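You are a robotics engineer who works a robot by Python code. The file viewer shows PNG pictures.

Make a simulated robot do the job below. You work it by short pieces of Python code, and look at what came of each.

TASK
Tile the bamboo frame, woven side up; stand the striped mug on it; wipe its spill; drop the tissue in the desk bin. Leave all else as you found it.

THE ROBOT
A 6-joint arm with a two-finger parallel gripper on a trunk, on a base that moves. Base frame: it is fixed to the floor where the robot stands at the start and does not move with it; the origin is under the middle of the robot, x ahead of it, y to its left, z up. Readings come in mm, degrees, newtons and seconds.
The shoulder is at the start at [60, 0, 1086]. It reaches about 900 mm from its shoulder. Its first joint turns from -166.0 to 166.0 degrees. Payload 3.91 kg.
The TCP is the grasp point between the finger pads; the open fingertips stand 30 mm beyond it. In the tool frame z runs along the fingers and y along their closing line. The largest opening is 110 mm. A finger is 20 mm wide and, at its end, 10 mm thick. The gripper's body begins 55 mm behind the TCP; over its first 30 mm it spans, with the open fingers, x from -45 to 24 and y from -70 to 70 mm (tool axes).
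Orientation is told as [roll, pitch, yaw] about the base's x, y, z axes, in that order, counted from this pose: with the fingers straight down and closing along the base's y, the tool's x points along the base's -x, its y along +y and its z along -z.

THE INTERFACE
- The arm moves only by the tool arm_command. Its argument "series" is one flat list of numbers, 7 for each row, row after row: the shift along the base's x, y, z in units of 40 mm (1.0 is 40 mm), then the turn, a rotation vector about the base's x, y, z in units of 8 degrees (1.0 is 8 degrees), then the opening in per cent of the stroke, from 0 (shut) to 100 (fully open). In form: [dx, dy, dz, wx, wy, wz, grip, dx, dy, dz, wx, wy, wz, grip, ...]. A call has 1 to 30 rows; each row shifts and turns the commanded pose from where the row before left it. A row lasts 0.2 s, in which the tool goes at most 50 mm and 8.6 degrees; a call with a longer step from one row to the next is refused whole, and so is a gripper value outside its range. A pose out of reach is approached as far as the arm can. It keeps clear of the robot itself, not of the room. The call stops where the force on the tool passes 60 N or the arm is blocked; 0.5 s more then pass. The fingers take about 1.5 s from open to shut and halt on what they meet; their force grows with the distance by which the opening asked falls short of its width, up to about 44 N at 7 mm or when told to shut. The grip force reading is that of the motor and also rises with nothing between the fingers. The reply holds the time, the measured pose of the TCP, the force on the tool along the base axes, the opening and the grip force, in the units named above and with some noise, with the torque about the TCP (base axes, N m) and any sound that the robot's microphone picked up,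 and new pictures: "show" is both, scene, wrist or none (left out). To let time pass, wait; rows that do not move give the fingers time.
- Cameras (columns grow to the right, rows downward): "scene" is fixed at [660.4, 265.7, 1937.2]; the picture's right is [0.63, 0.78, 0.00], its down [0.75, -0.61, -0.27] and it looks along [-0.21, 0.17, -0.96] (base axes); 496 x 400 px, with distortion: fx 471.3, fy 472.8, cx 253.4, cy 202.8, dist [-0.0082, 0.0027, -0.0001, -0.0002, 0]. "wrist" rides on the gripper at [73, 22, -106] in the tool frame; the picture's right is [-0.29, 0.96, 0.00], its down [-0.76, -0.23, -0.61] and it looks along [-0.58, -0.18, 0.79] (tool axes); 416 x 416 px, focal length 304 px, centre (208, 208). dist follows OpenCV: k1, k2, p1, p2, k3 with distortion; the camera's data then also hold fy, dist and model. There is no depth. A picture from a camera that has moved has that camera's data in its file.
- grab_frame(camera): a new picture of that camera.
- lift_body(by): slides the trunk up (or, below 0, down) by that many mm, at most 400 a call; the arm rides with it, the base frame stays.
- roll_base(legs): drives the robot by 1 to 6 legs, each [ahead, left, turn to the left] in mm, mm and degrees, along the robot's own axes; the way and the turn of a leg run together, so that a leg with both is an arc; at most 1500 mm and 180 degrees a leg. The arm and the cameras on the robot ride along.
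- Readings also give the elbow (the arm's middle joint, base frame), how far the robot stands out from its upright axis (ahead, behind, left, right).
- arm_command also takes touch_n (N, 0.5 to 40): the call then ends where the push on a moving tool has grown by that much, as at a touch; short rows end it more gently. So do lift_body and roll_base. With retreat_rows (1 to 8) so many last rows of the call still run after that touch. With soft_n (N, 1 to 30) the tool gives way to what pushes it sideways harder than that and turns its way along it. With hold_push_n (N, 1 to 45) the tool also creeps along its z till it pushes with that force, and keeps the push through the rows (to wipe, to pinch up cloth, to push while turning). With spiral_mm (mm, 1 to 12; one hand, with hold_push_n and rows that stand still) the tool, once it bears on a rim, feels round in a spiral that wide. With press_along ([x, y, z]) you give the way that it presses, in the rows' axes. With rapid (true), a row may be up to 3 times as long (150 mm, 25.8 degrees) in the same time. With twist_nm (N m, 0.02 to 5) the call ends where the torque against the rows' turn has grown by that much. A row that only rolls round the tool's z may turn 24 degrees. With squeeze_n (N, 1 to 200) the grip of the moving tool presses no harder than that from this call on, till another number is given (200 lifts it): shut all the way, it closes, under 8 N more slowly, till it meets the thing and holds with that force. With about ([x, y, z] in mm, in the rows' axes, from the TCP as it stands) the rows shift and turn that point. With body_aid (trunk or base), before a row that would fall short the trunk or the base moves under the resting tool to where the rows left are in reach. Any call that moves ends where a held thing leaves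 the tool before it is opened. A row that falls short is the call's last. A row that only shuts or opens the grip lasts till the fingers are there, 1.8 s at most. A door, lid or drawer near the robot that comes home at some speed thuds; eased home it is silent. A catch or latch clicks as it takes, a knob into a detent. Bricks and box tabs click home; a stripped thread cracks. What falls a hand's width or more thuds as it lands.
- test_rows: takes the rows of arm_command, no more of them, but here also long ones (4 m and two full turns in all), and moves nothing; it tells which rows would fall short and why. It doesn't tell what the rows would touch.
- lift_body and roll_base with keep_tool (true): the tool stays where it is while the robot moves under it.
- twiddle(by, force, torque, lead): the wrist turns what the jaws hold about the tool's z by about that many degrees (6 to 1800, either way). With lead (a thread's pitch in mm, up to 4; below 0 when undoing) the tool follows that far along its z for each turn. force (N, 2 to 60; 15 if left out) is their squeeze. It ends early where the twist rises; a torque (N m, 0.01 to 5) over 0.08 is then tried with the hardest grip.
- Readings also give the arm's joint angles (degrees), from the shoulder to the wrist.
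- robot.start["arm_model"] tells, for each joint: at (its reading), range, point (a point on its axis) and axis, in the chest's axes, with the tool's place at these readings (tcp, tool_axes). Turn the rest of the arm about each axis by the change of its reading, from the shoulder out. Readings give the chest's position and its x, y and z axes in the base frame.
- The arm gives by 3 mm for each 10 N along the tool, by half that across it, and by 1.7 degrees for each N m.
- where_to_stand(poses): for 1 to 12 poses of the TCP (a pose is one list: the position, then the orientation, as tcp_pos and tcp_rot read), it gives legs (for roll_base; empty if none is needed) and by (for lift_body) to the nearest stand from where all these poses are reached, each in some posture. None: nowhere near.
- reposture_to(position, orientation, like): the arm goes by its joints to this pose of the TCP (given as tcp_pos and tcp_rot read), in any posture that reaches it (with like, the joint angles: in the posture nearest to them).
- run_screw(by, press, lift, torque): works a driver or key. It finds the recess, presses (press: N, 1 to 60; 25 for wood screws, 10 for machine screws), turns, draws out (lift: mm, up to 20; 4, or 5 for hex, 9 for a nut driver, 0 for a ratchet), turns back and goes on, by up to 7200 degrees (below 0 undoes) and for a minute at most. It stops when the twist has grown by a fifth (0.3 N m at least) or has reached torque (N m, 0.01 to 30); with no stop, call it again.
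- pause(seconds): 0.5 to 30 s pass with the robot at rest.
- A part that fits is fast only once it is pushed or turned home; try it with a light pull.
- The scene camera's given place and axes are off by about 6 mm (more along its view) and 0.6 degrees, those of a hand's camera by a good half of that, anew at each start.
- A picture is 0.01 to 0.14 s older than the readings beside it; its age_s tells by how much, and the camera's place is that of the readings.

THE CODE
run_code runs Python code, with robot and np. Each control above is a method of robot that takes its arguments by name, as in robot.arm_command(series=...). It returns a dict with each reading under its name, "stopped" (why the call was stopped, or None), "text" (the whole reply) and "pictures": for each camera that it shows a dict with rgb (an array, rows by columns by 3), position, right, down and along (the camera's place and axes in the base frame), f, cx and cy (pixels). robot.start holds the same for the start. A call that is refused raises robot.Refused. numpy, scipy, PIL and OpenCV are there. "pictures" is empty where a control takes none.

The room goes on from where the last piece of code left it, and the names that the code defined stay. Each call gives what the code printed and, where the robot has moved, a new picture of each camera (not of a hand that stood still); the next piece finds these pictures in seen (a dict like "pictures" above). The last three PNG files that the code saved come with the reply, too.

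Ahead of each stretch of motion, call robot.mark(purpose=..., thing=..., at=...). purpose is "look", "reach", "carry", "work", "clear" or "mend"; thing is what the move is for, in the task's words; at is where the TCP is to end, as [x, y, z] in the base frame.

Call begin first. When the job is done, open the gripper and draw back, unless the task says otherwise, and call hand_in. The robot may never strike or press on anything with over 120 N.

Request:
begin()

```text
The code runs in /workdir/runs/start0.
time_s: 0.0
tcp_pos: [466.9, -22.3, 1081.8]
tcp_rot: [0.0, 0.0, 0.0]
wrist_force: [-0.5, -0.2, -0.1]
moment: [-0.02, 0.01, -0.01]
width: 110.0
finger_force: 0.0
joint angles: [3.3, 21.2, 0.0, 89.8, 0.0, 69.0, -3.2]
elbow: [162.5, -3.0, 1437.4]
trunk travel left (down, up): [-526.0, 64.0]
robot x, y, heading: [-3.9, 0.4, 0.2]
stands out: [512.0, 296.0, 296.0, 296.0]
chest position: [1.0, -0.5, 1086.1]
chest axes: [[1.0, 0.0, -0.0006], [0.0, 1.0, -0.0004], [0.0006, 0.0004, 1.0]]
at 0 s; pictures: scene, wrist
```

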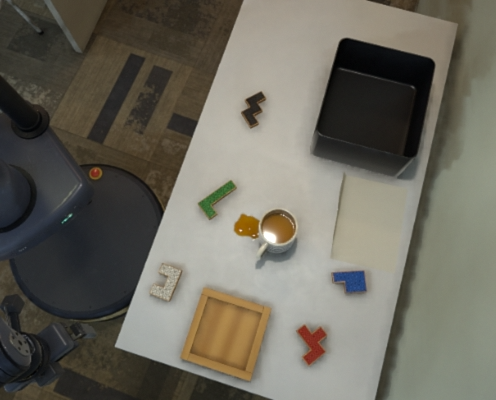

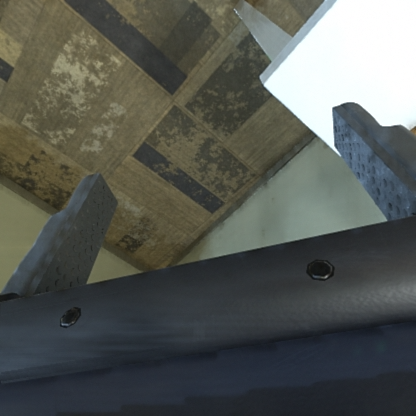

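```python
import numpy as np, cv2
from PIL import Image
s=robot.start
for k,v in s.items():
    if k!='pictures': print(k, v)
for c,p in s['pictures'].items():
    print(c,{k:v for k,v in p.items() if k!='rgb'})
im=s['pictures']['scene']['rgb']
Image.fromarray(im).resize((496*3,1200),Image.LANCZOS).save('a.png')
Image.fromarray(im[160:400,130:390]).resize((260*5,1200),Image.BICUBIC).save('b.png')
```

```text
stopped None
text time_s: 0.0
tcp_pos: [466.9, -22.3, 1081.8]
tcp_rot: [0.0, 0.0, 0.0]
wrist_force: [-0.5, -0.2, -0.1]
moment: [-0.02, 0.01, -0.01]
width: 110.0
finger_force: 0.0
joint angles: [3.3, 21.2, 0.0, 89.8, 0.0, 69.0, -3.2]
elbow: [162.5, -3.0, 1437.4]
trunk travel left (down, up): [-526.0, 64.0]
robot x, y, heading: [-3.9, 0.4, 0.2]
stands out: [512.0, 296.0, 296.0, 296.0]
chest position: [1.0, -0.5, 1086.1]
chest axes: [[1.0, 0.0, -0.0006], [0.0, 1.0, -0.0004], [0.0006, 0.0004, 1.0]]
time_s 0.0
tcp_pos [466.9, -22.3, 1081.8]
tcp_rot [0.0, 0.0, 0.0]
wrist_force [-0.5, -0.2, -0.1]
moment [-0.02, 0.01, -0.01]
width 110.0
finger_force 0.0
joint angles [3.3, 21.2, 0.0, 89.8, 0.0, 69.0, -3.2]
elbow [162.5, -3.0, 1437.4]
trunk travel left (down, up) [-526.0, 64.0]
robot x, y, heading [-3.9, 0.4, 0.2]
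stands out [512.0, 296.0, 296.0, 296.0]
chest position [1.0, -0.5, 1086.1]
chest axes [[1.0, 0.0, -0.0006], [0.0, 1.0, -0.0004], [0.0006, 0.0004, 1.0]]
arm_model {'at': [3.25, 21.2, 0.0, 89.79, 0.0, 69.01, -3.25], 'range': [[-164.0, 164.0], [-84.0, 118.0], [0.0, 0.0], [2.0, 152.0], [-164.0, 164.0], [-115.0, 115.0], [-172.0, 172.0]], 'point': [[59.5, -0.4, -165.4], [59.4, -0.4, 0.2], [98.8, -2.7, 102.0], [162.7, -6.5, 350.5], [252.2, -11.5, 284.0], [465.3, -23.6, 202.3], [465.3, -23.6, 132.3]], 'axis': [[0.0006, 0.0004, -1.0], [0.0567, 0.9984, 0.0004], [0.0, 0.0, 0.0], [0.0567, 0.9984, 0.0004], [0.9323, -0.0528, -0.3577], [0.0567, 0.9984, 0.0004], [0.0005, 0.0003, -1.0]], 'slides': [False, False, False, False, False, False, False], 'tcp': [465.4, -23.5, -2.7], 'tool_axes': [[-1.0, 0.0, -0.0005], [0.0, 1.0, 0.0003], [0.0005, 0.0003, -1.0]]}
scene {'position': array([ 660.4,  265.7, 1937.2]), 'right': array([0.6304, 0.7763, 0.    ]), 'down': array([ 0.747 , -0.6066, -0.2722]), 'along': array([-0.2113,  0.1716, -0.9623]), 'f': 471.3, 'cx': 253.4, 'cy': 202.8, 'fy': 472.8, 'dist': array([-0.0082,  0.0027, -0.0001, -0.0002,  0.    ]), 'model': 'radial', 'age_s': 0.111}
wrist {'position': array([ 394.2,   -1.4, 1188.6]), 'right': array([ 2.895e-01,  9.572e-01, -1.000e-04]), 'down': array([ 0.7596, -0.2297,  0.6084]), 'along': array([ 0.5823, -0.1762, -0.7936]), 'f': 304.3, 'cx': 208.0, 'cy': 208.0, 'age_s': 0.097}
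at 0 s; pictures: a.png, b.png
```

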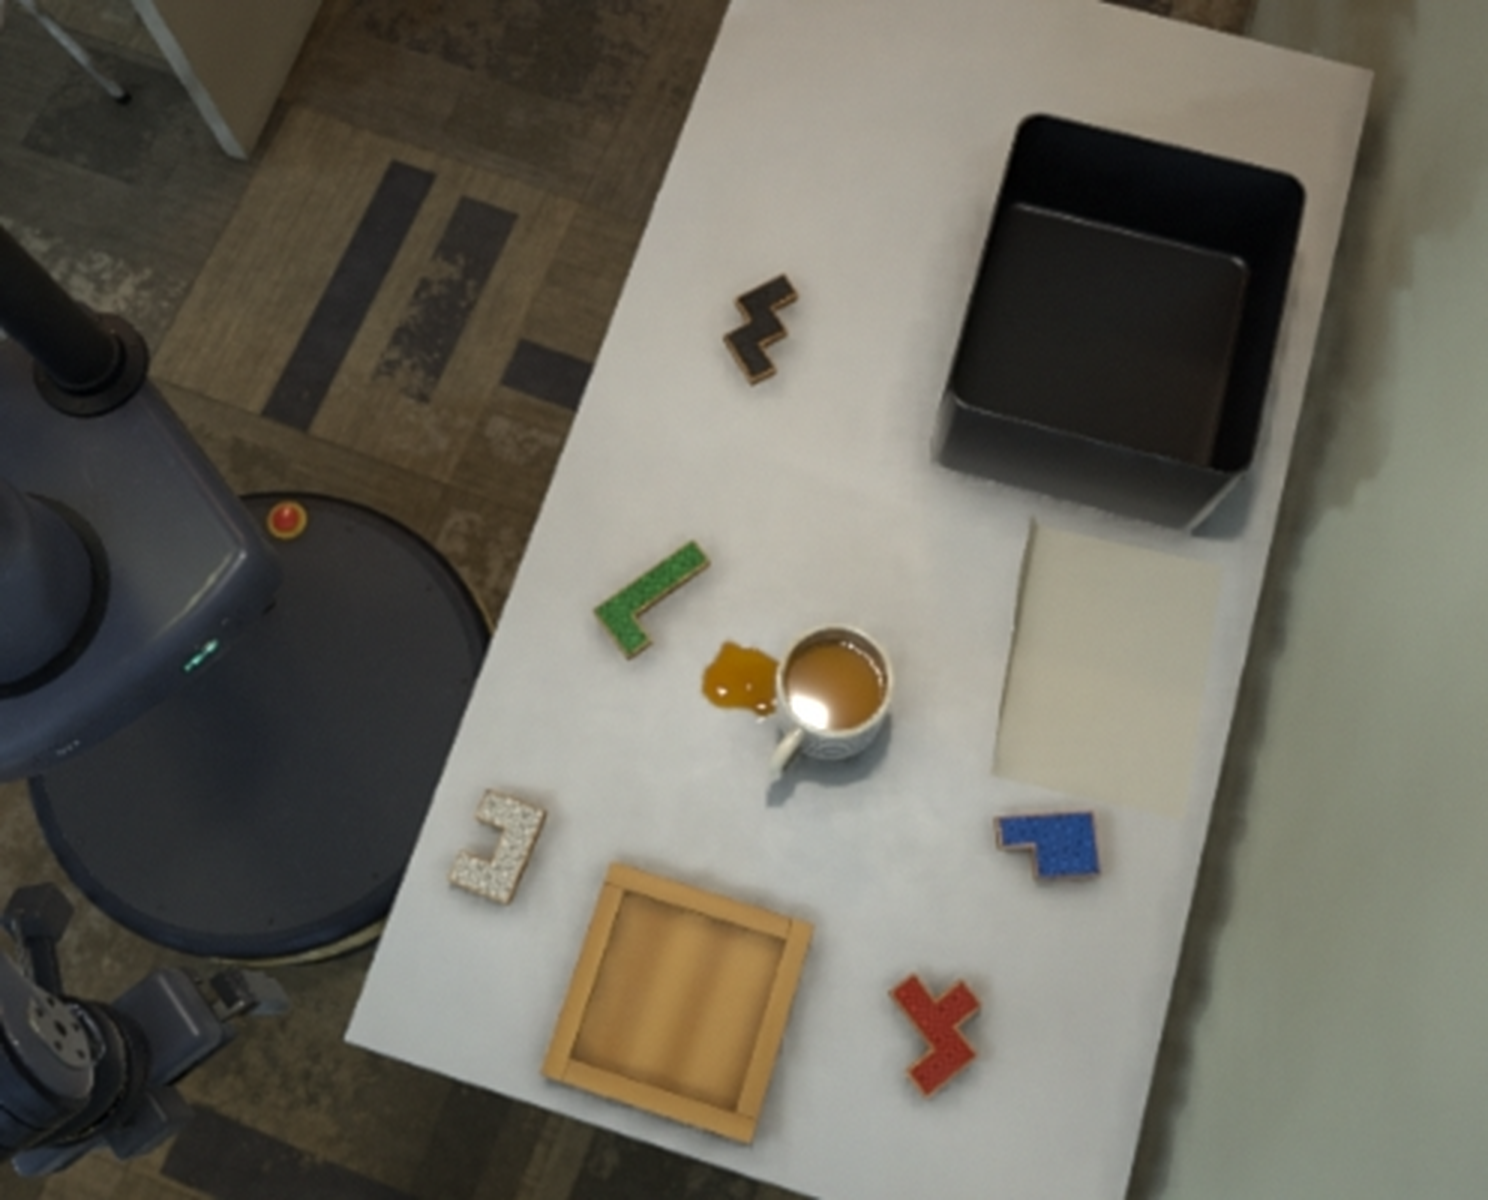

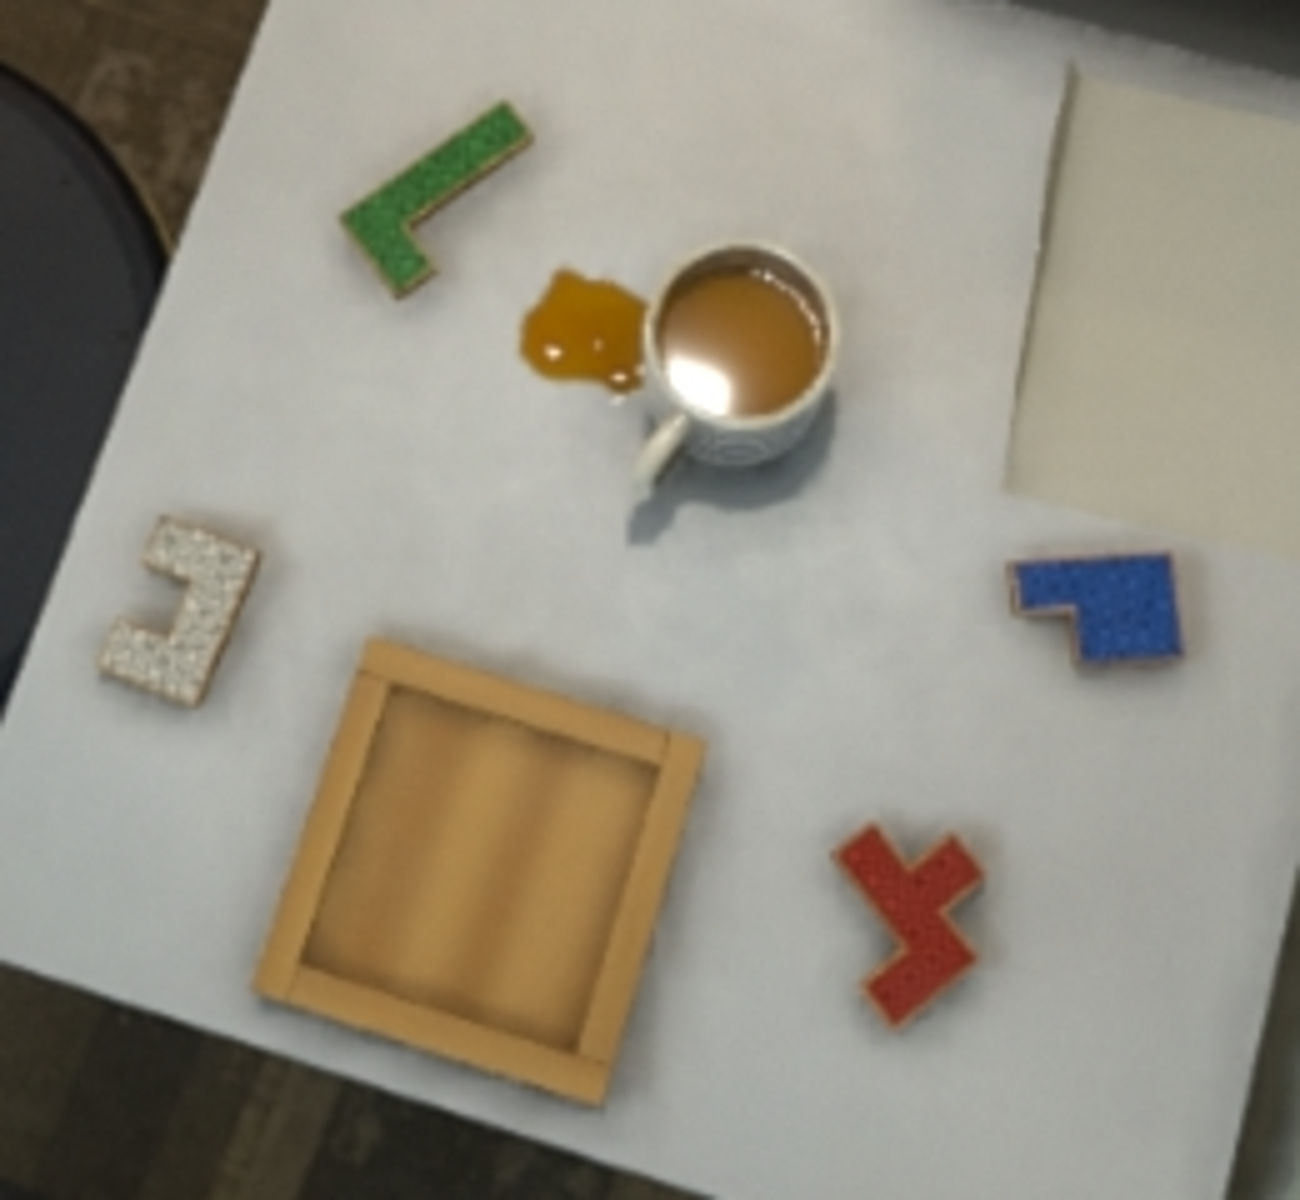

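```python
from scipy.spatial.transform import Rotation as Rot
def grab(cam,n=1):
    ims=[]
    for i in range(n):
        r=robot.grab_frame(camera=cam)
        p=r['pictures'][cam]
        ims.append(p['rgb'].astype(np.float32))
    q=dict(p); q['rgb']=np.clip(np.mean(ims,0)+.5,0,255).astype(np.uint8); q['f32']=np.mean(ims,0); q['r']={k:v for k,v in r.items() if k!='pictures'}
    return q
def ray(p,u,v):
    K=np.array([[p['f'],0,p['cx']],[0,p.get('fy',p['f']),p['cy']],[0,0,1]])
    d=p.get('dist',np.zeros(5))
    x,y=cv2.undistortPoints(np.array([[[u,v]]],float),K,np.array(d,float))[0,0]
    r=x*np.array(p['right'])+y*np.array(p['down'])+np.array(p['along'])
    return np.array(p['position'],float), r/np.linalg.norm(r)
def onz(p,u,v,z):
    o,r=ray(p,u,v); return o+r*(z-o[2])/r[2]
def proj(p,X):
    X=np.asarray(X,float); d=X-np.array(p['position'])
    z=d@np.array(p['along']); x=d@np.array(p['right'])/z; y=d@np.array(p['down'])/z
    if 'dist' in p:
        k1,k2,p1,p2,k3=p['dist']; r2=x*x+y*y; s=1+k1*r2+k2*r2*r2+k3*r2**3
        x,y=x*s+2*p1*x*y+p2*(r2+2*x*x), y*s+p1*(r2+2*y*y)+2*p2*x*y
    return np.stack([p['cx']+p['f']*x,p['cy']+p.get('fy',p['f'])*y],-1)
def tri(obs):
    A=np.zeros((3,3));b=np.zeros(3)
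    rs=[ray(*o) for o in obs]
    for o,r in rs:
        M=np.eye(3)-np.outer(r,r);A+=M;b+=M@o
    X=np.linalg.solve(A,b)
    return X,[np.linalg.norm(np.cross(X-o,r)) for o,r in rs]
def ortho(p,z,x0,x1,y0,y1,s=2,grid=50):
    # picture: right = +x, up = +y
    xs=np.arange(x0,x1,1/s); ys=np.arange(y1,y0,-1/s)
    X,Y=np.meshgrid(xs,ys); uv=proj(p,np.stack([X,Y,np.full_like(X,z)],-1)).astype(np.float32)
    o=cv2.remap(p['rgb'],uv[...,0],uv[...,1],cv2.INTER_CUBIC)
    o=np.ascontiguousarray(o)
    if grid:
        for x in range(int(np.ceil(x0/grid)*grid),int(x1),grid):
            cv2.putText(o,str(x),(int((x-x0)*s),12),0,.4,(255,0,255),1)
            for y in range(int(np.ceil(y0/grid)*grid),int(y1),grid):
                cv2.drawMarker(o,(int((x-x0)*s),int((y1-y)*s)),(255,0,255),cv2.MARKER_CROSS,7,1)
        for y in range(int(np.ceil(y0/grid)*grid),int(y1),grid):
            cv2.putText(o,str(y),(0,int((y1-y)*s)),0,.4,(255,0,255),1)
    return o
def save(im,n): Image.fromarray(im).save(n)
def crop(p,u0,v0,u1,v1,k):
    return cv2.resize(p['rgb'][v0:v1,u0:u1],None,fx=k,fy=k,interpolation=cv2.INTER_CUBIC)
S0=grab('scene',8); W0=grab('wrist',3)
print(S0['r'].get('time_s'), S0['r']['text'])
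print(tri([(S0,114.8,346.3),(W0,260,77)]))
save(crop(W0,220,0,416,140,6),'a.png')
save(crop(S0,100,240,280,400,6),'b.png')
```

```text
None taken
(array([486.32444482,  22.31296563, 874.50308826]), [np.float64(2.411885986699893), np.float64(2.4118859866999642)])
at 0 s; pictures: a.png, b.png
```

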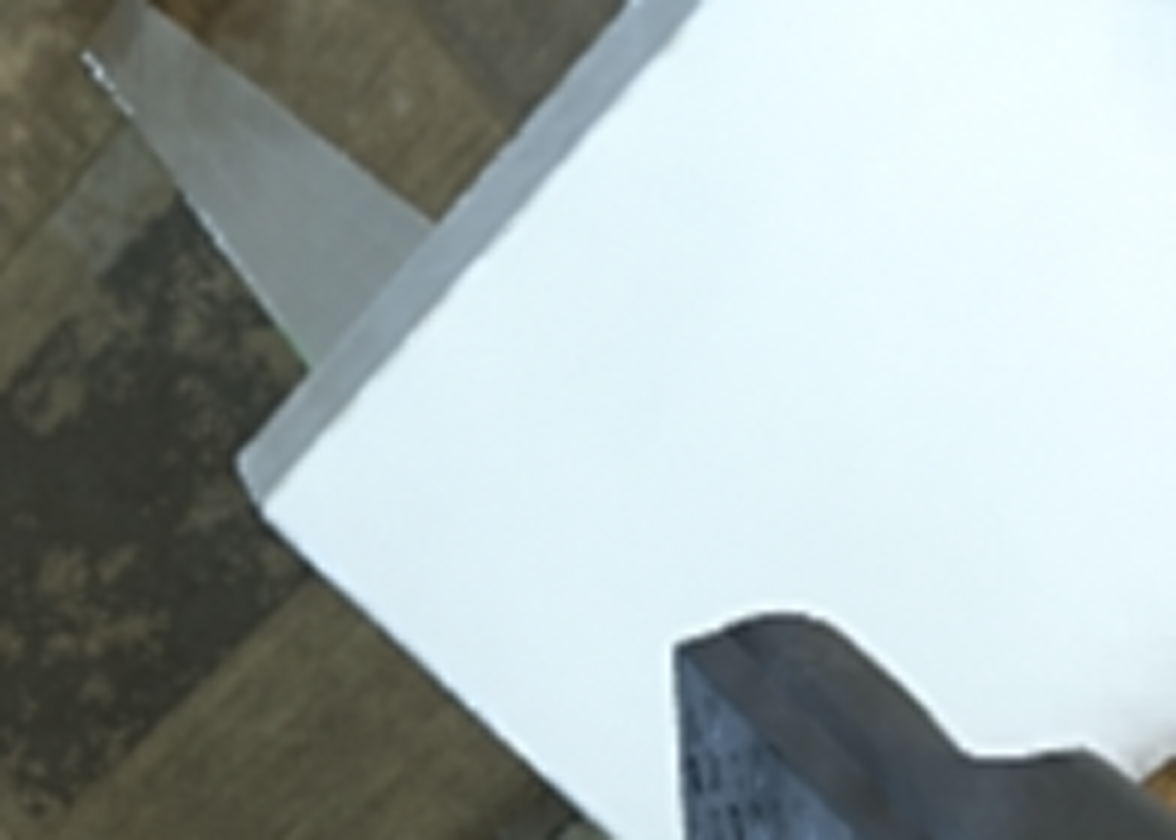

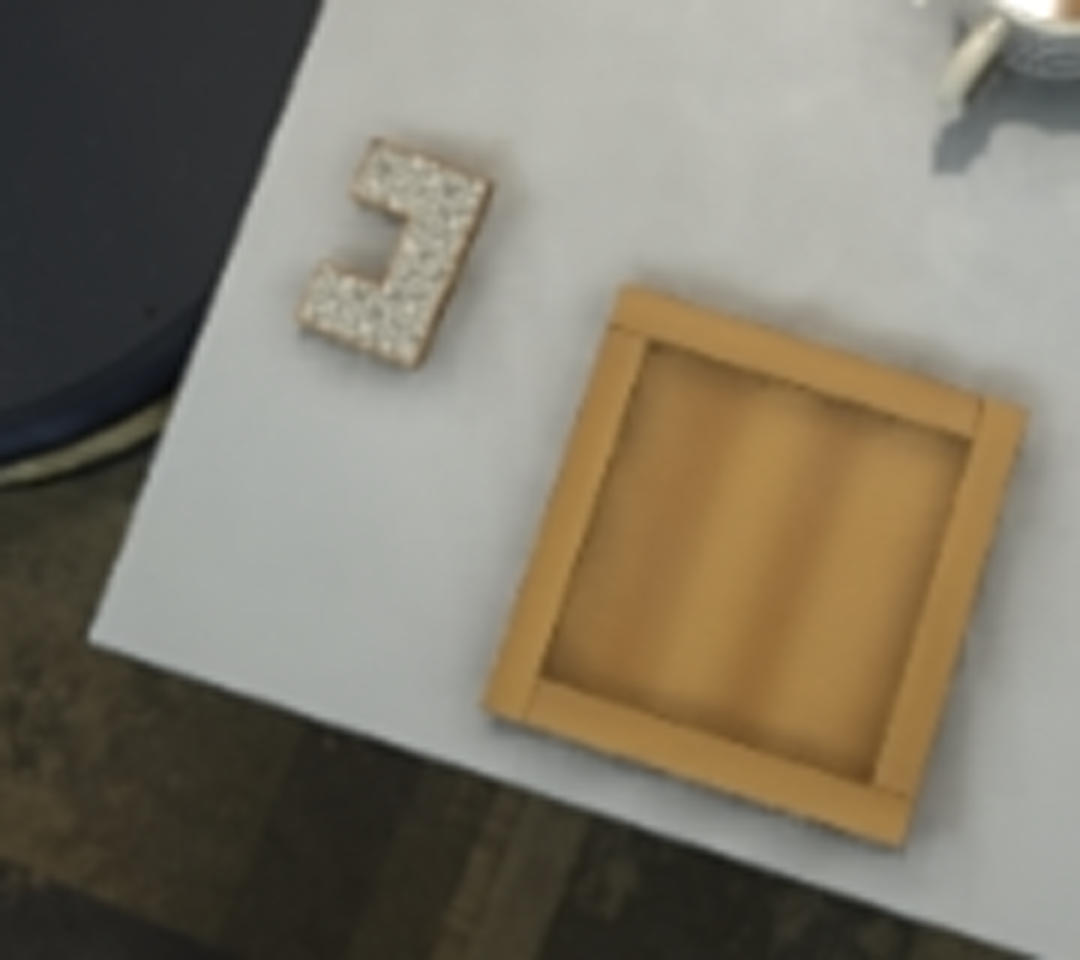

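```python
print(tri([(S0,100+88/6-.5,240+638/6-.5),(W0,220+262/6-.5,512/6-.5)]))
save(ortho(S0,880,-100,1000,-100,1000,s=1.1,grid=100),'a.png')
save(ortho(S0,890,300,850,0,550,s=2.2,grid=50),'b.png')
```

```text
(array([488.33247149,  23.99866751, 890.63598531]), [np.float64(0.5815886347951839), np.float64(0.581588634795246)])
at 0 s; pictures: a.png, b.png
```

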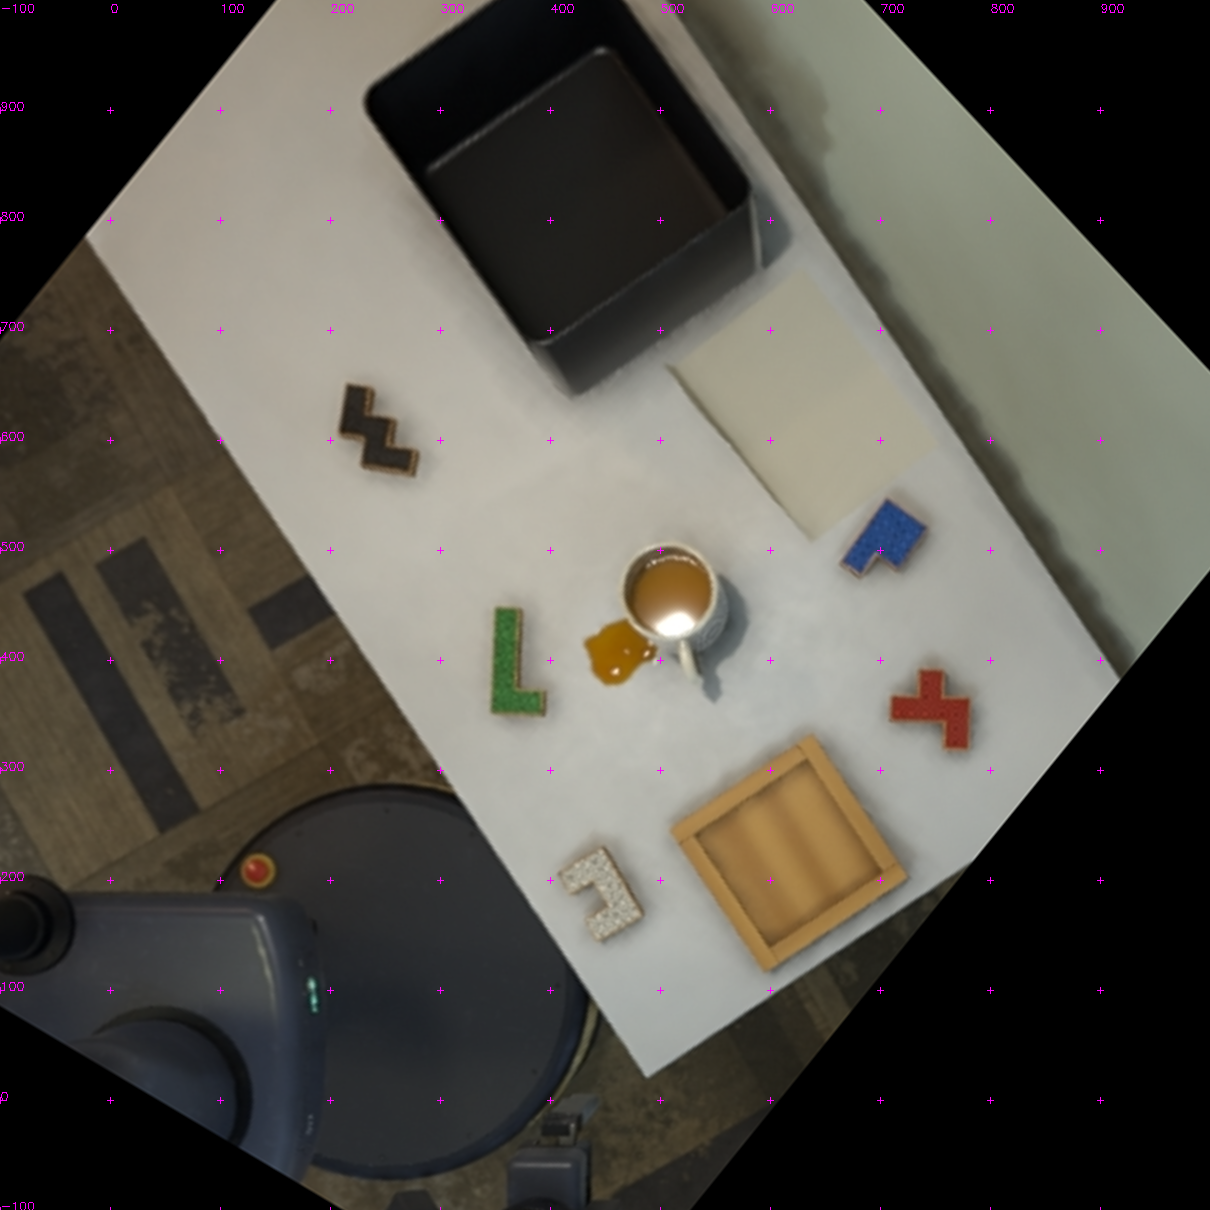

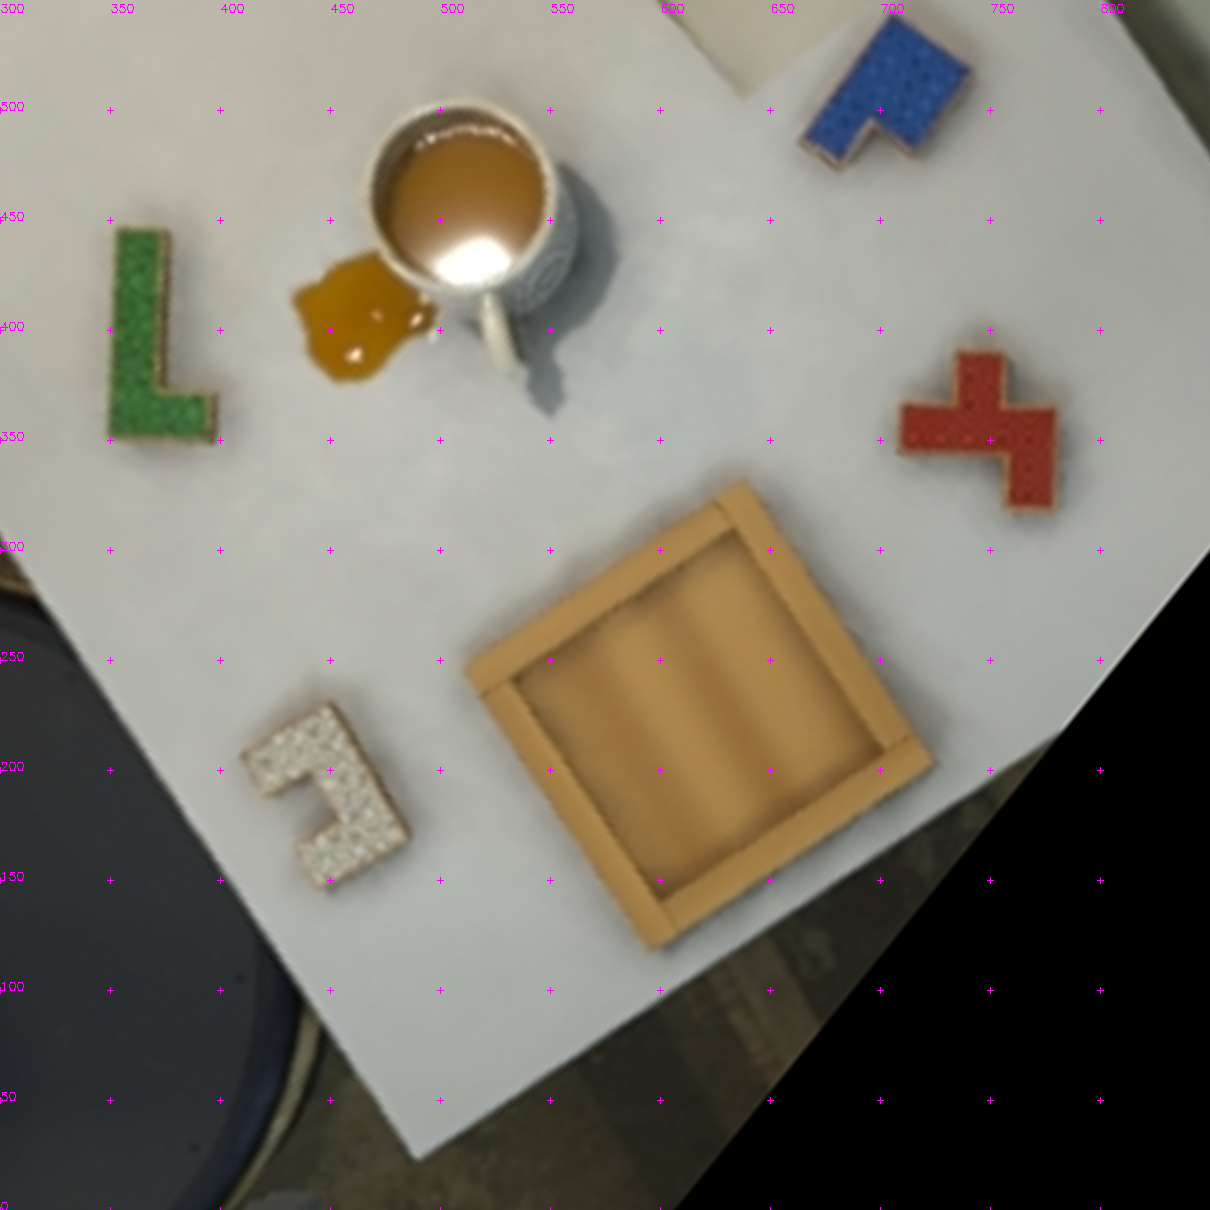

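```python
P={'L':[(0,0),(1,0),(0,1),(0,2),(0,3)],
'F':[(0,1),(1,1),(2,1),(1,2),(2,0)],
'P':[(0,0),(0,1),(0,2),(1,1),(1,2)],
'U':[(0,0),(1,0),(1,1),(1,2),(0,2)],
'W':[(0,2),(0,1),(1,1),(1,0),(2,0)]}
def rotc(c,k):
    for i in range(k): c=[(-y,x) for x,y in c]
    return c
def solve(flip=False):
    sols=[]
    def rec(occ,left,cur):
        if not left: sols.append(dict(cur)); return
        e=min((x,y) for x in range(5) for y in range(5) if (x,y) not in occ)
        for n in left:
          for fl in ([1,-1] if flip and n in 'LFP' else [1]):
            for k in range(4):
                c=rotc([(fl*x,y) for x,y in P[n]],k); m=min(c)
                cc=[(x-m[0]+e[0],y-m[1]+e[1]) for x,y in c]
                if all(0<=x<5 and 0<=y<5 and (x,y) not in occ for x,y in cc):
                    rec(occ|set(cc),[l for l in left if l!=n],cur+[(n,(k,cc,fl))])
    rec(set(),list(P),[])
    return sols
sols=solve()
for so in sols:
    g=[['.']*5 for _ in range(5)]
    for n,(k,cc,fl) in so.items():
        for x,y in cc:g[4-y][x]=n
    print({n:v[0] for n,v in so.items()}); print('\n'.join(' '.join(r) for r in g));print()
print(len(solve(True)))
def cz(x,y,z=890,h=60): return ortho(S0,z,x-h,x+h,y-h,y+h,s=4,grid=0)
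save(np.vstack([np.hstack([cz(245,610),cz(370,400),cz(450,190)]),np.hstack([cz(745,355),cz(705,510),cz(520,440)])]),'a.png')
save(crop(S0,300,140,430,290,8),'b.png')
```

```text
{'L': 0, 'W': 2, 'F': 2, 'P': 3, 'U': 0}
W W P P P
L W W P P
L F W U U
L F F F U
L L F U U

{'P': 1, 'U': 2, 'F': 0, 'W': 0, 'L': 2}
U U F L L
U F F F L
U U W F L
P P W W L
P P P W W

{'U': 3, 'F': 1, 'L': 3, 'W': 1, 'P': 2}
L L L L W
L F F W W
F F W W P
U F U P P
U U U P P

{'W': 3, 'P': 0, 'L': 1, 'F': 3, 'U': 1}
P P U U U
P P U F U
P W W F F
W W F F L
W L L L L

8
at 0 s; pictures: a.png, b.png
```

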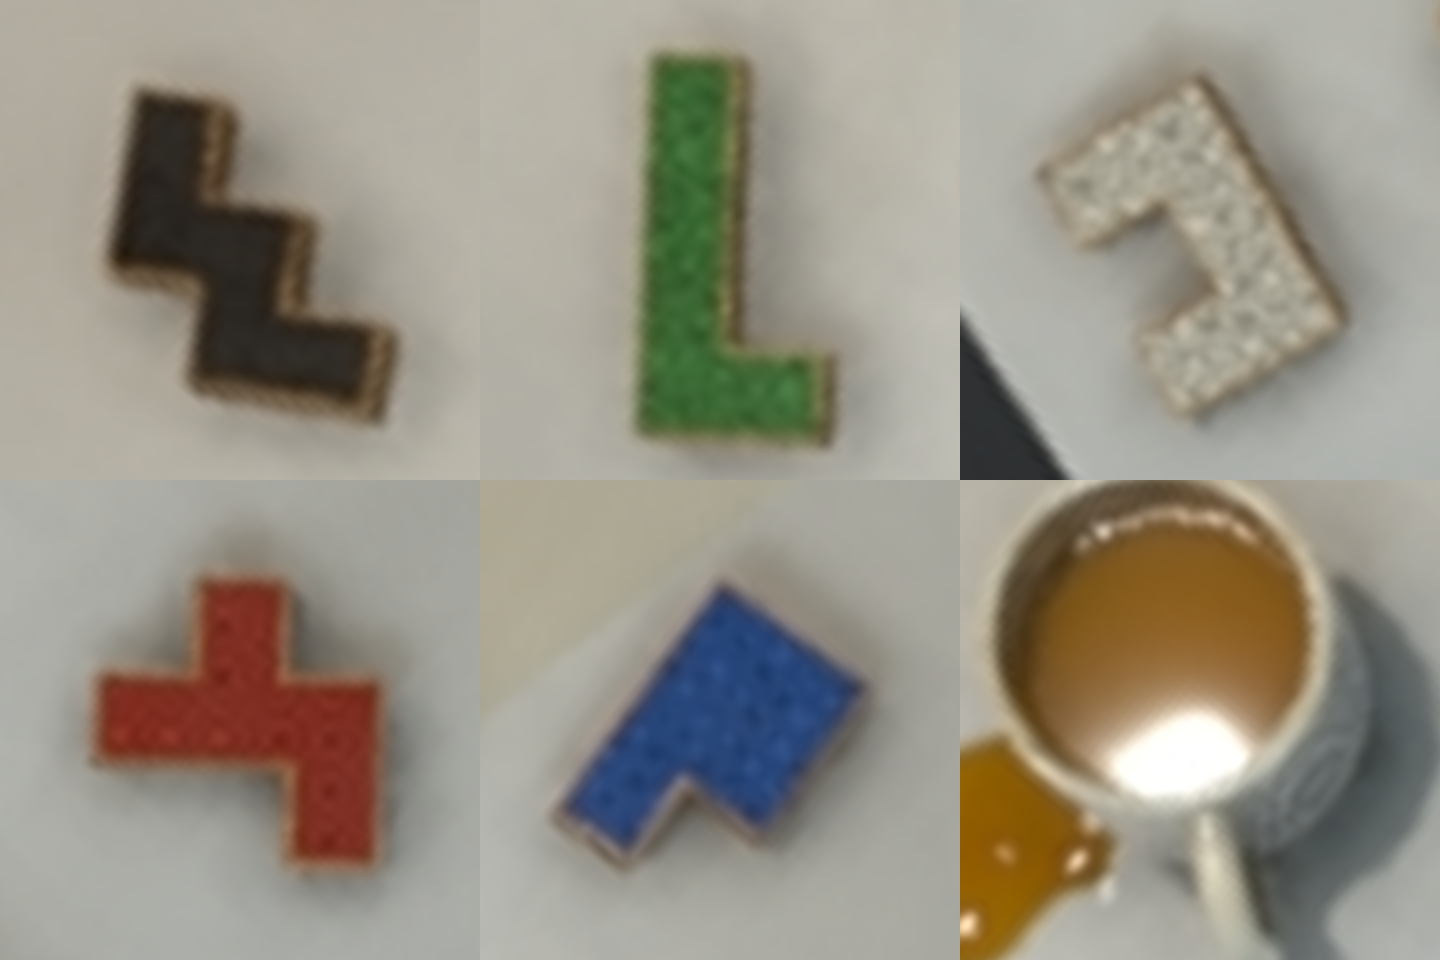

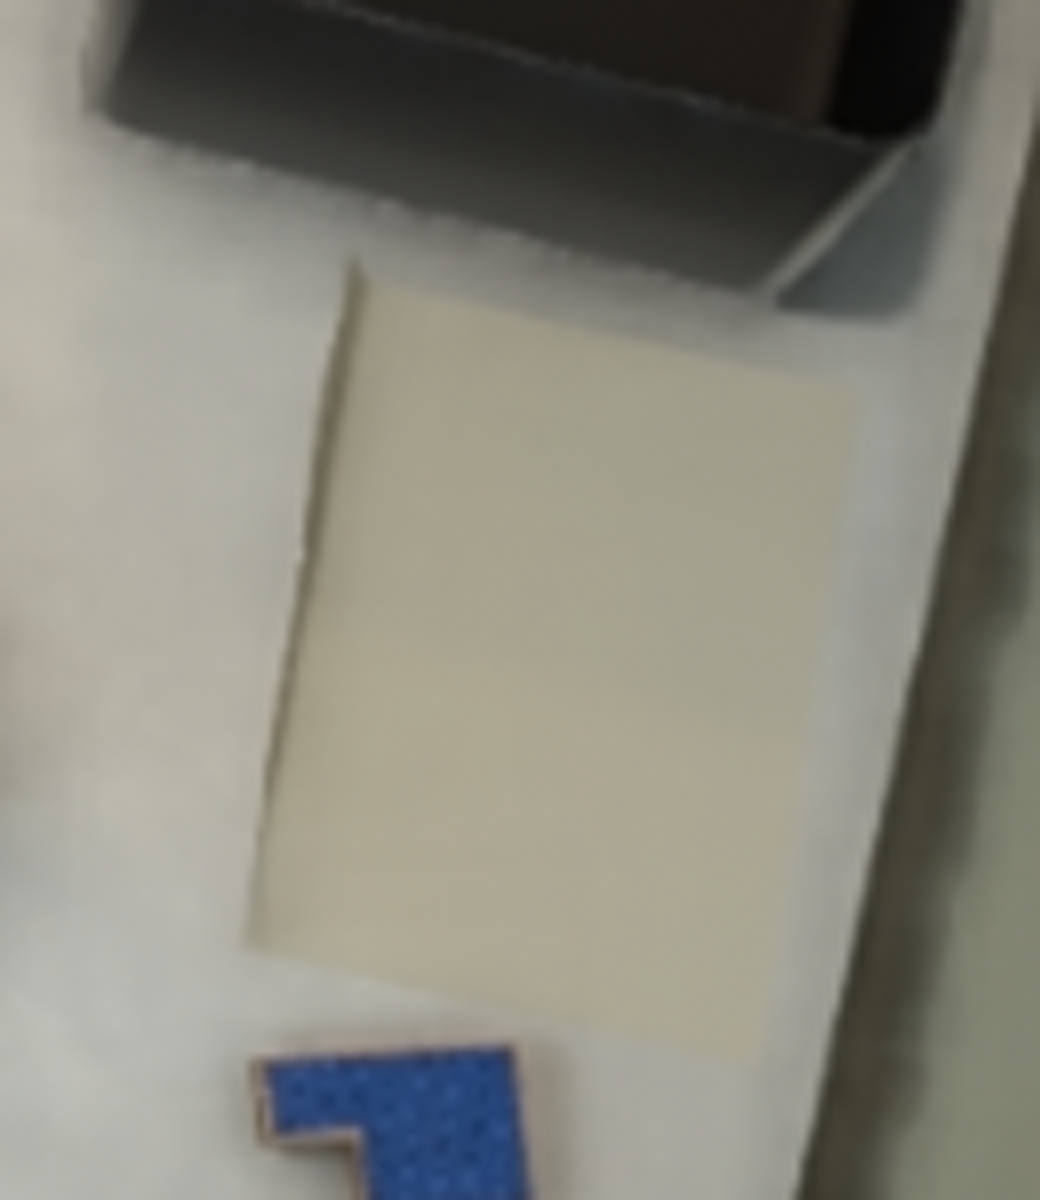

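```python
poses=[[745,355,920,0,0,89],[705,510,920,0,0,-35],[705,510,1010,0,0,-35],[450,190,920,0,0,30],[365,395,920,0,0,-2],[245,610,920,0,0,83],[617,225,925,0,0,-56],[617,225,1050,0,0,34],[580,600,915,0,0,-50],[410,760,1200,0,-20,60]]
print(robot.where_to_stand(poses=poses))
for i in range(4):
    r=robot.grab_frame(camera='wrist'); p=r['pictures']['wrist']; print({k:v for k,v in p.items() if k!='rgb'})
print(r.keys())
save(crop(S0,0,70,180,400,4),'a.png')
```

```text
{'stopped': None, 'text': 'legs: [[150.0, 300.0, 0.0]]\nby: -100.0', 'legs': [[150.0, 300.0, 0.0]], 'by': -100.0, 'pictures': {}}
{'position': array([ 394.2,   -1.4, 1188.6]), 'right': array([ 2.895e-01,  9.572e-01, -1.000e-04]), 'down': array([ 0.7596, -0.2297,  0.6084]), 'along': array([ 0.5823, -0.1762, -0.7936]), 'f': 304.3, 'cx': 208.0, 'cy': 208.0, 'age_s': 0.097}
{'position': array([ 394.2,   -1.4, 1188.6]), 'right': array([ 2.895e-01,  9.572e-01, -1.000e-04]), 'down': array([ 0.7596, -0.2297,  0.6084]), 'along': array([ 0.5823, -0.1762, -0.7936]), 'f': 304.3, 'cx': 208.0, 'cy': 208.0, 'age_s': 0.097}
{'position': array([ 394.2,   -1.4, 1188.6]), 'right': array([ 2.895e-01,  9.572e-01, -1.000e-04]), 'down': array([ 0.7596, -0.2297,  0.6084]), 'along': array([ 0.5823, -0.1762, -0.7936]), 'f': 304.3, 'cx': 208.0, 'cy': 208.0, 'age_s': 0.097}
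{'position': array([ 394.2,   -1.4, 1188.6]), 'right': array([ 2.895e-01,  9.572e-01, -1.000e-04]), 'down': array([ 0.7596, -0.2297,  0.6084]), 'along': array([ 0.5823, -0.1762, -0.7936]), 'f': 304.3, 'cx': 208.0, 'cy': 208.0, 'age_s': 0.097}
dict_keys(['stopped', 'text', 'taken', 'pictures'])
at 0 s; pictures: scene, wrist, a.png
```

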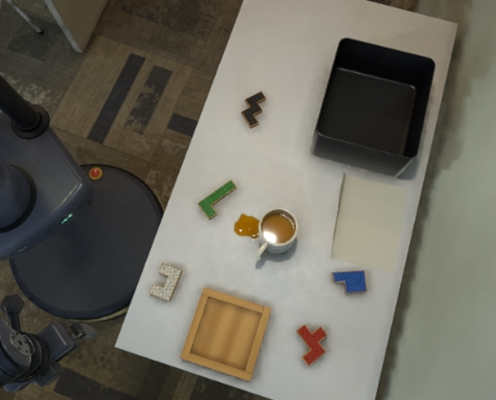

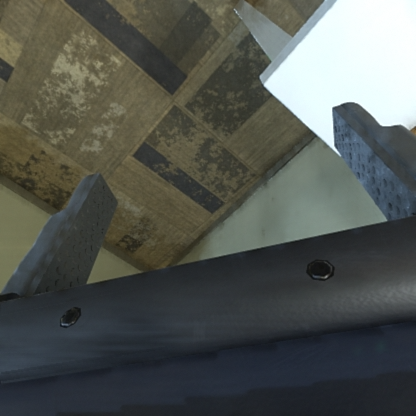

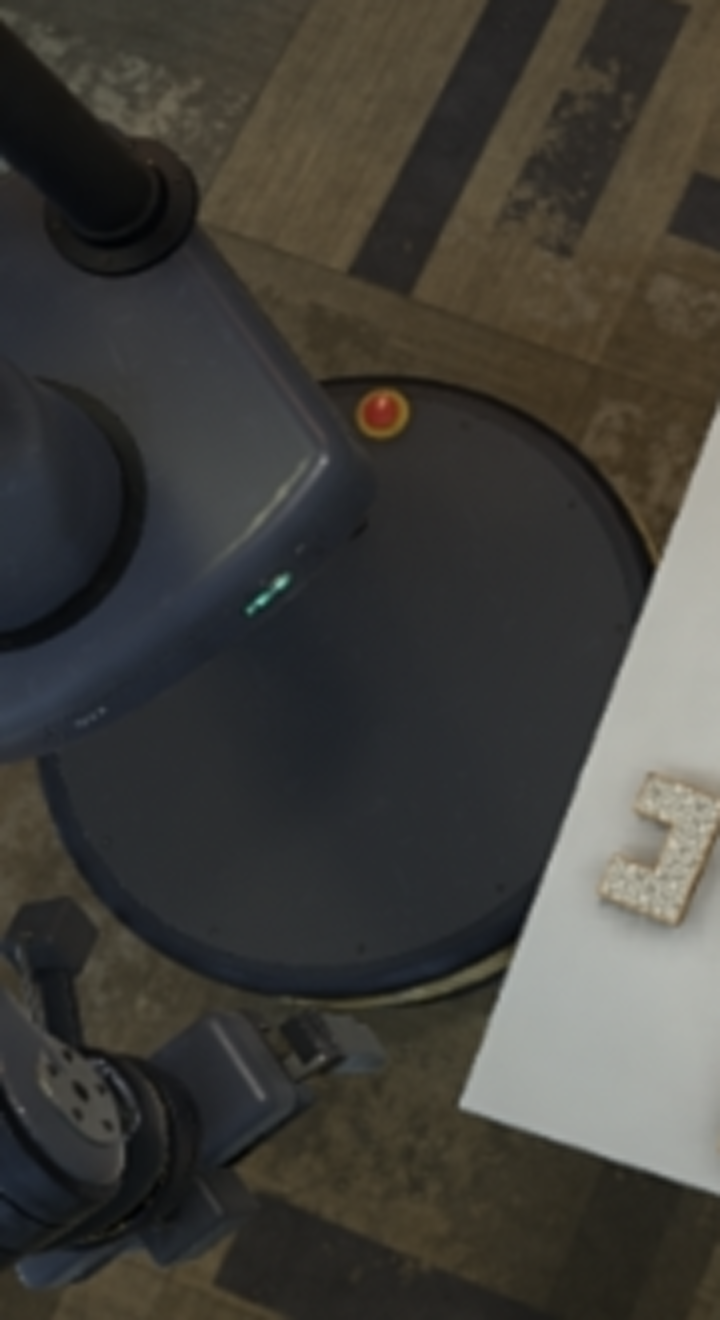

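```python
LOG=[]; PICS={}
def show(r):
    print({k:r[k] for k in ['time_s','tcp_pos','tcp_rot','wrist_force','moment','width','finger_force','joint angles','stopped'] if k in r})
    for l in r['text'].split('\n'):
        if not any(l.startswith(k) for k in ['time_s','tcp_','wrist_force','moment','width','finger_force','joint angles','elbow','trunk travel','robot x','stands out','chest ']): print('  >',l)
robot.mark(purpose='reach',thing='tiles on the desk',at=[484,405,1082])
r=robot.roll_base(legs=[[129,135,33.7]])
print(r['text']); last=r
```

```text
time_s: 2.1
tcp_pos: [482.9, 406.1, 1081.8]
tcp_rot: [-0.1, 0.1, 33.8]
wrist_force: [-0.6, -0.5, -0.7]
moment: [0.02, 0.0, 0.03]
width: 110.0
finger_force: 0.1
joint angles: [3.2, 21.2, 0.0, 89.7, -0.1, 69.1, -3.2]
elbow: [221.4, 249.5, 1433.4]
trunk travel left (down, up): [-526.0, 64.0]
robot x, y, heading: [84.7, 165.8, 33.9]
stands out: [512.0, 296.0, 296.0, 296.0]
chest position: [82.3, 163.6, 1085.3]
chest axes: [[0.8308, 0.5566, -0.0005], [-0.5566, 0.8308, -0.0003], [0.0002, 0.0005, 1.0]]
at 2 s; pictures: scene, wrist
```

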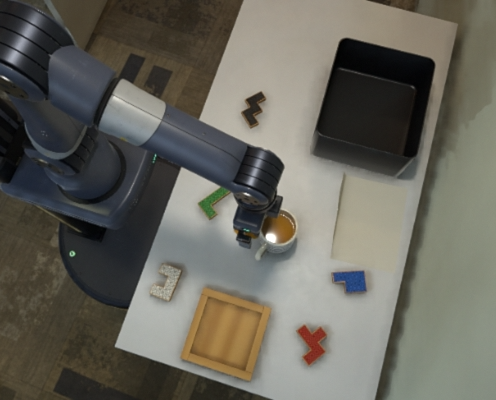

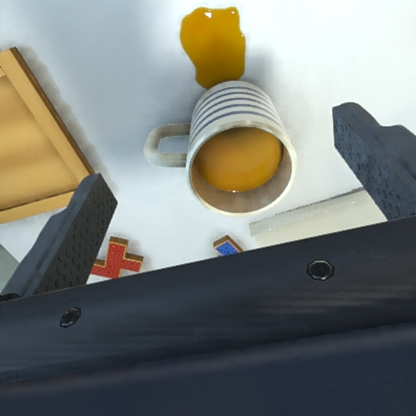

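```python
W1=grab('wrist',4); S1=grab('scene',2); W1['tcp']=(last['tcp_pos'],last['tcp_rot']); PICS['W1']=W1
a=robot.grab_frame(camera='wrist')['pictures']['wrist']['rgb'].astype(float); b=robot.grab_frame(camera='wrist')['pictures']['wrist']['rgb'].astype(float); print(np.std(a-b))
save(crop(W1,0,0,416,300,3),'a.png')
save(crop(W1,0,30,160,290,5),'b.png')
print({k:v for k,v in W1.items() if k not in('rgb','f32','r')})
```

```text
2.003591927765597
{'position': array([ 409.5,  381.8, 1188.5]), 'right': array([-0.2906,  0.9569, -0.0012]), 'down': array([0.7602, 0.2316, 0.6069]), 'along': array([ 0.581 ,  0.1754, -0.7948]), 'f': 304.3, 'cx': 208.0, 'cy': 208.0, 'age_s': 0.109, 'tcp': ([482.9, 406.1, 1081.8], [-0.1, 0.1, 33.8])}
at 2 s; pictures: a.png, b.png
```

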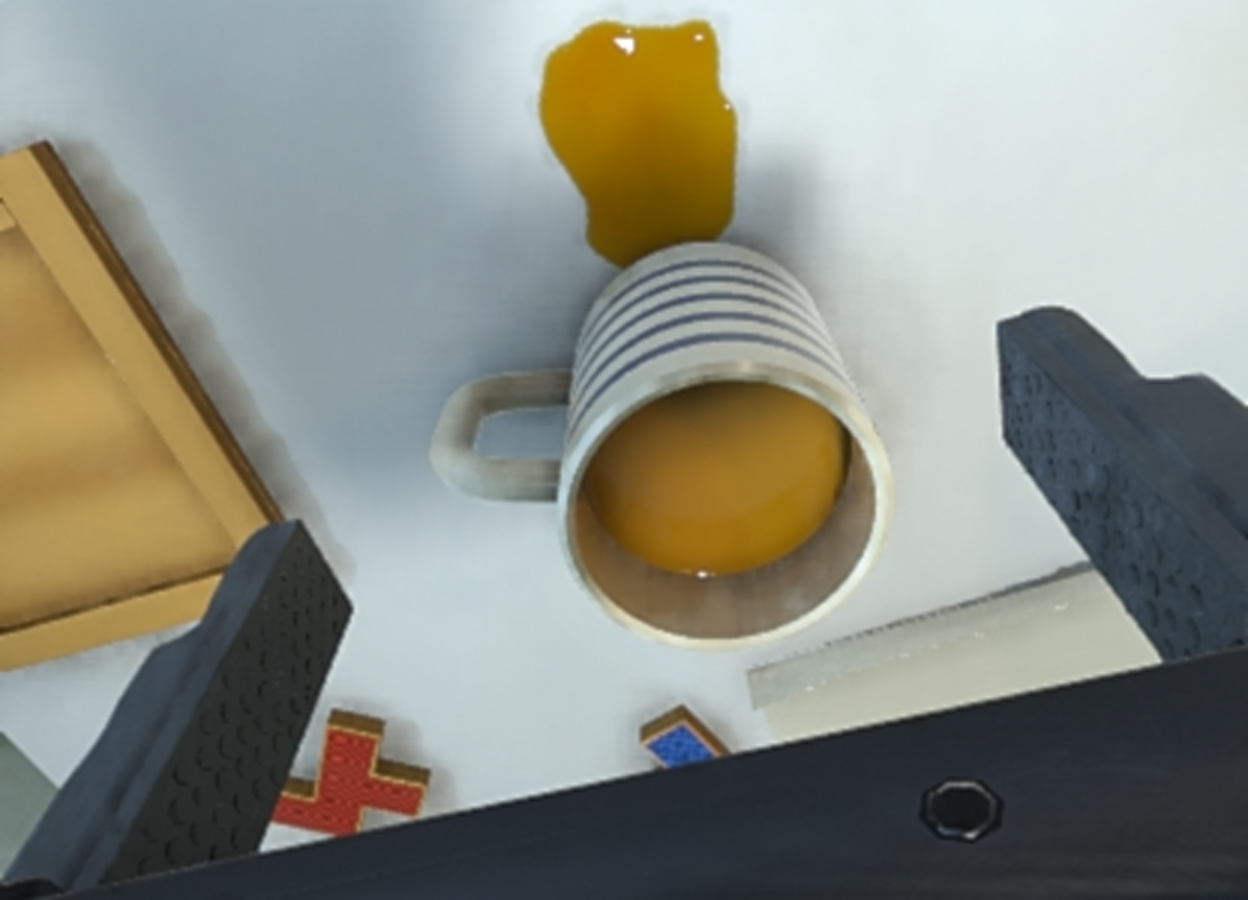

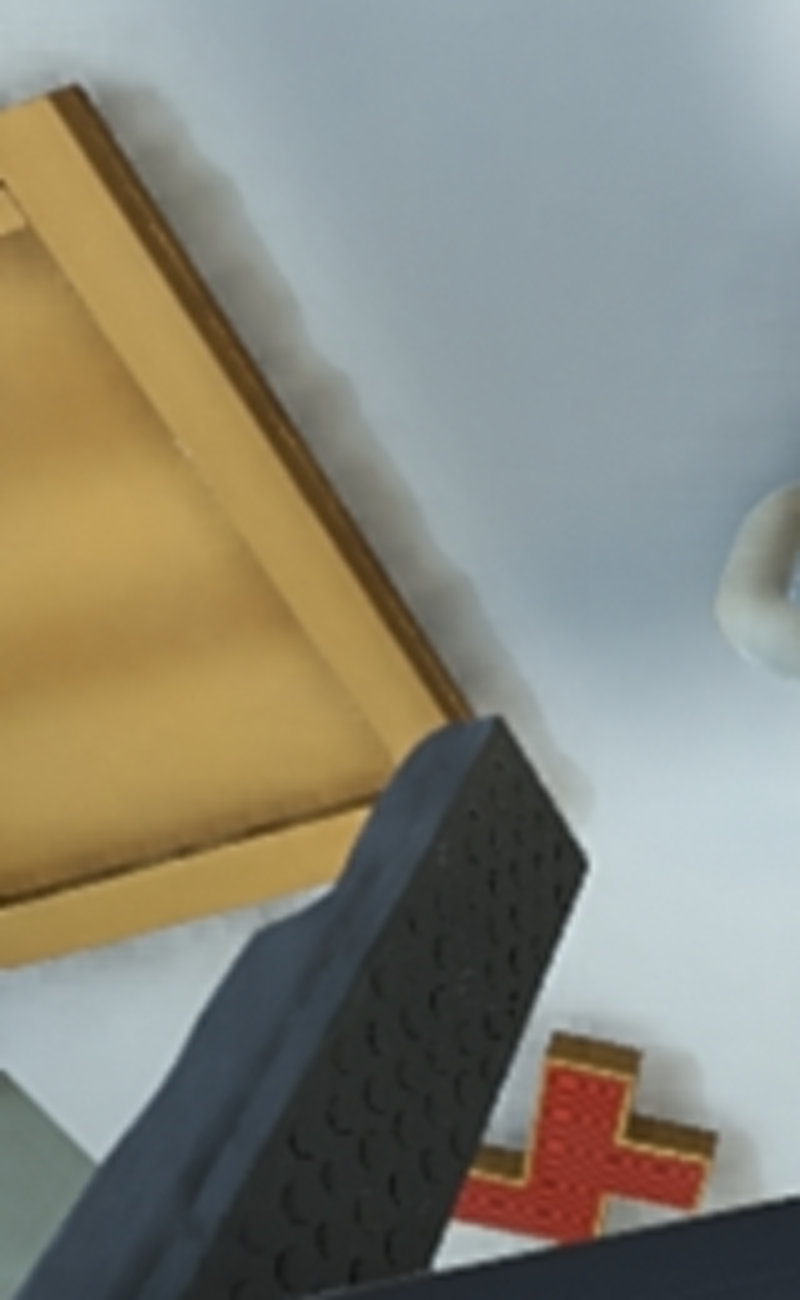

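```python
def c5(x,y): return (x/5-.5, 30+y/5-.5)
def sp(x,y,z=890): return tuple(proj(S0,[x,y,z]))
# F left-end top corners
print('F a',tri([(W1,*c5(546,1060)),(S0,*sp(708.5,343.5))]))
print('F b',tri([(W1,*c5(636,1077)),(S0,*sp(709,367))]))
print('F c',tri([(W1,*c5(712,1160)),(S0,*sp(734,390.5))]))
print('frame corner',tri([(W1,*c5(49,94)),(S0,*sp(510.5,246.5))]))
for z in (880,885,890,895): print(z,onz(W1,*c5(78,84),z),onz(W1,*c5(552,1031),z),onz(W1,*c5(641,1049),z))
save(np.hstack([ortho(W1,885,400,800,200,600,s=2),ortho(S0,885,400,800,200,600,s=2)]),'a.png')
# mug rim
rim=np.array([(560,505),(575,570),(640,632),(720,649),(800,632),(870,565),(893,490),(870,420),(800,372),(730,362),(650,380),(585,435)])/3-.5
def circ(p):
    A=np.c_[2*p[:,:2],np.ones(len(p))];s=np.linalg.lstsq(A,(p[:,:2]**2).sum(1),rcond=None)[0];return s[:2],np.sqrt(s[2]+s[0]**2+s[1]**2)
rs=[sp(300+x/2.2,550-y/2.2) for x,y in [(365,198),(463,99),(559,195),(463,296),(393,128),(532,128),(532,266),(393,266)]]
for z in (960,970,980,990): print(z,circ(np.array([onz(W1,*q,z) for q in rim])),circ(np.array([onz(S0,*q,z) for q in rs])))
```

```text
F a (array([707.36715351, 340.33415215, 903.79985232]), [np.float64(2.1986748023428353), np.float64(2.1986748023427793)])
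F b (array([708.00491874, 363.42922192, 902.52486868]), [np.float64(2.389494250314543), np.float64(2.3894942503144456)])
F c (array([732.88299077, 387.08603119, 902.91146584]), [np.float64(1.8774880827440519), np.float64(1.8774880827440117)])
frame corner (array([508.08337709, 242.24485329, 906.919375  ]), [np.float64(6.624997342612981), np.float64(6.624997342613106)])
880 [509.31584736 228.65723336 880.        ] [719.96804391 335.0545168  880.        ] [719.60980924 359.34333902 880.        ]
885 [507.69808646 231.13928792 885.        ] [714.93614692 335.81214213 885.        ] [714.58371833 359.70730435 885.        ]
890 [506.08032556 233.62134248 890.        ] [709.90424994 336.56976747 890.        ] [709.55762742 360.07126968 890.        ]
895 [504.46256467 236.10339705 895.        ] [704.87235296 337.3273928  895.        ] [704.53153651 360.43523501 895.        ]
960 (array([531.50985783, 448.76178312]), np.float64(47.76455879419657)) (array([520.17048487, 447.33011301]), np.float64(41.50108036015456))
970 (array([526.17025792, 445.83128933]), np.float64(45.67420611174466)) (array([521.60549832, 445.47143399]), np.float64(41.07638653739302))
980 (array([520.83065802, 442.90079554]), np.float64(43.583853429282726)) (array([523.04051178, 443.61275498]), np.float64(40.65169271463369))
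990 (array([515.49105811, 439.97030175]), np.float64(41.49350074682328)) (array([524.47552524, 441.75407597]), np.float64(40.226998891876995))
at 2 s; pictures: a.png
```

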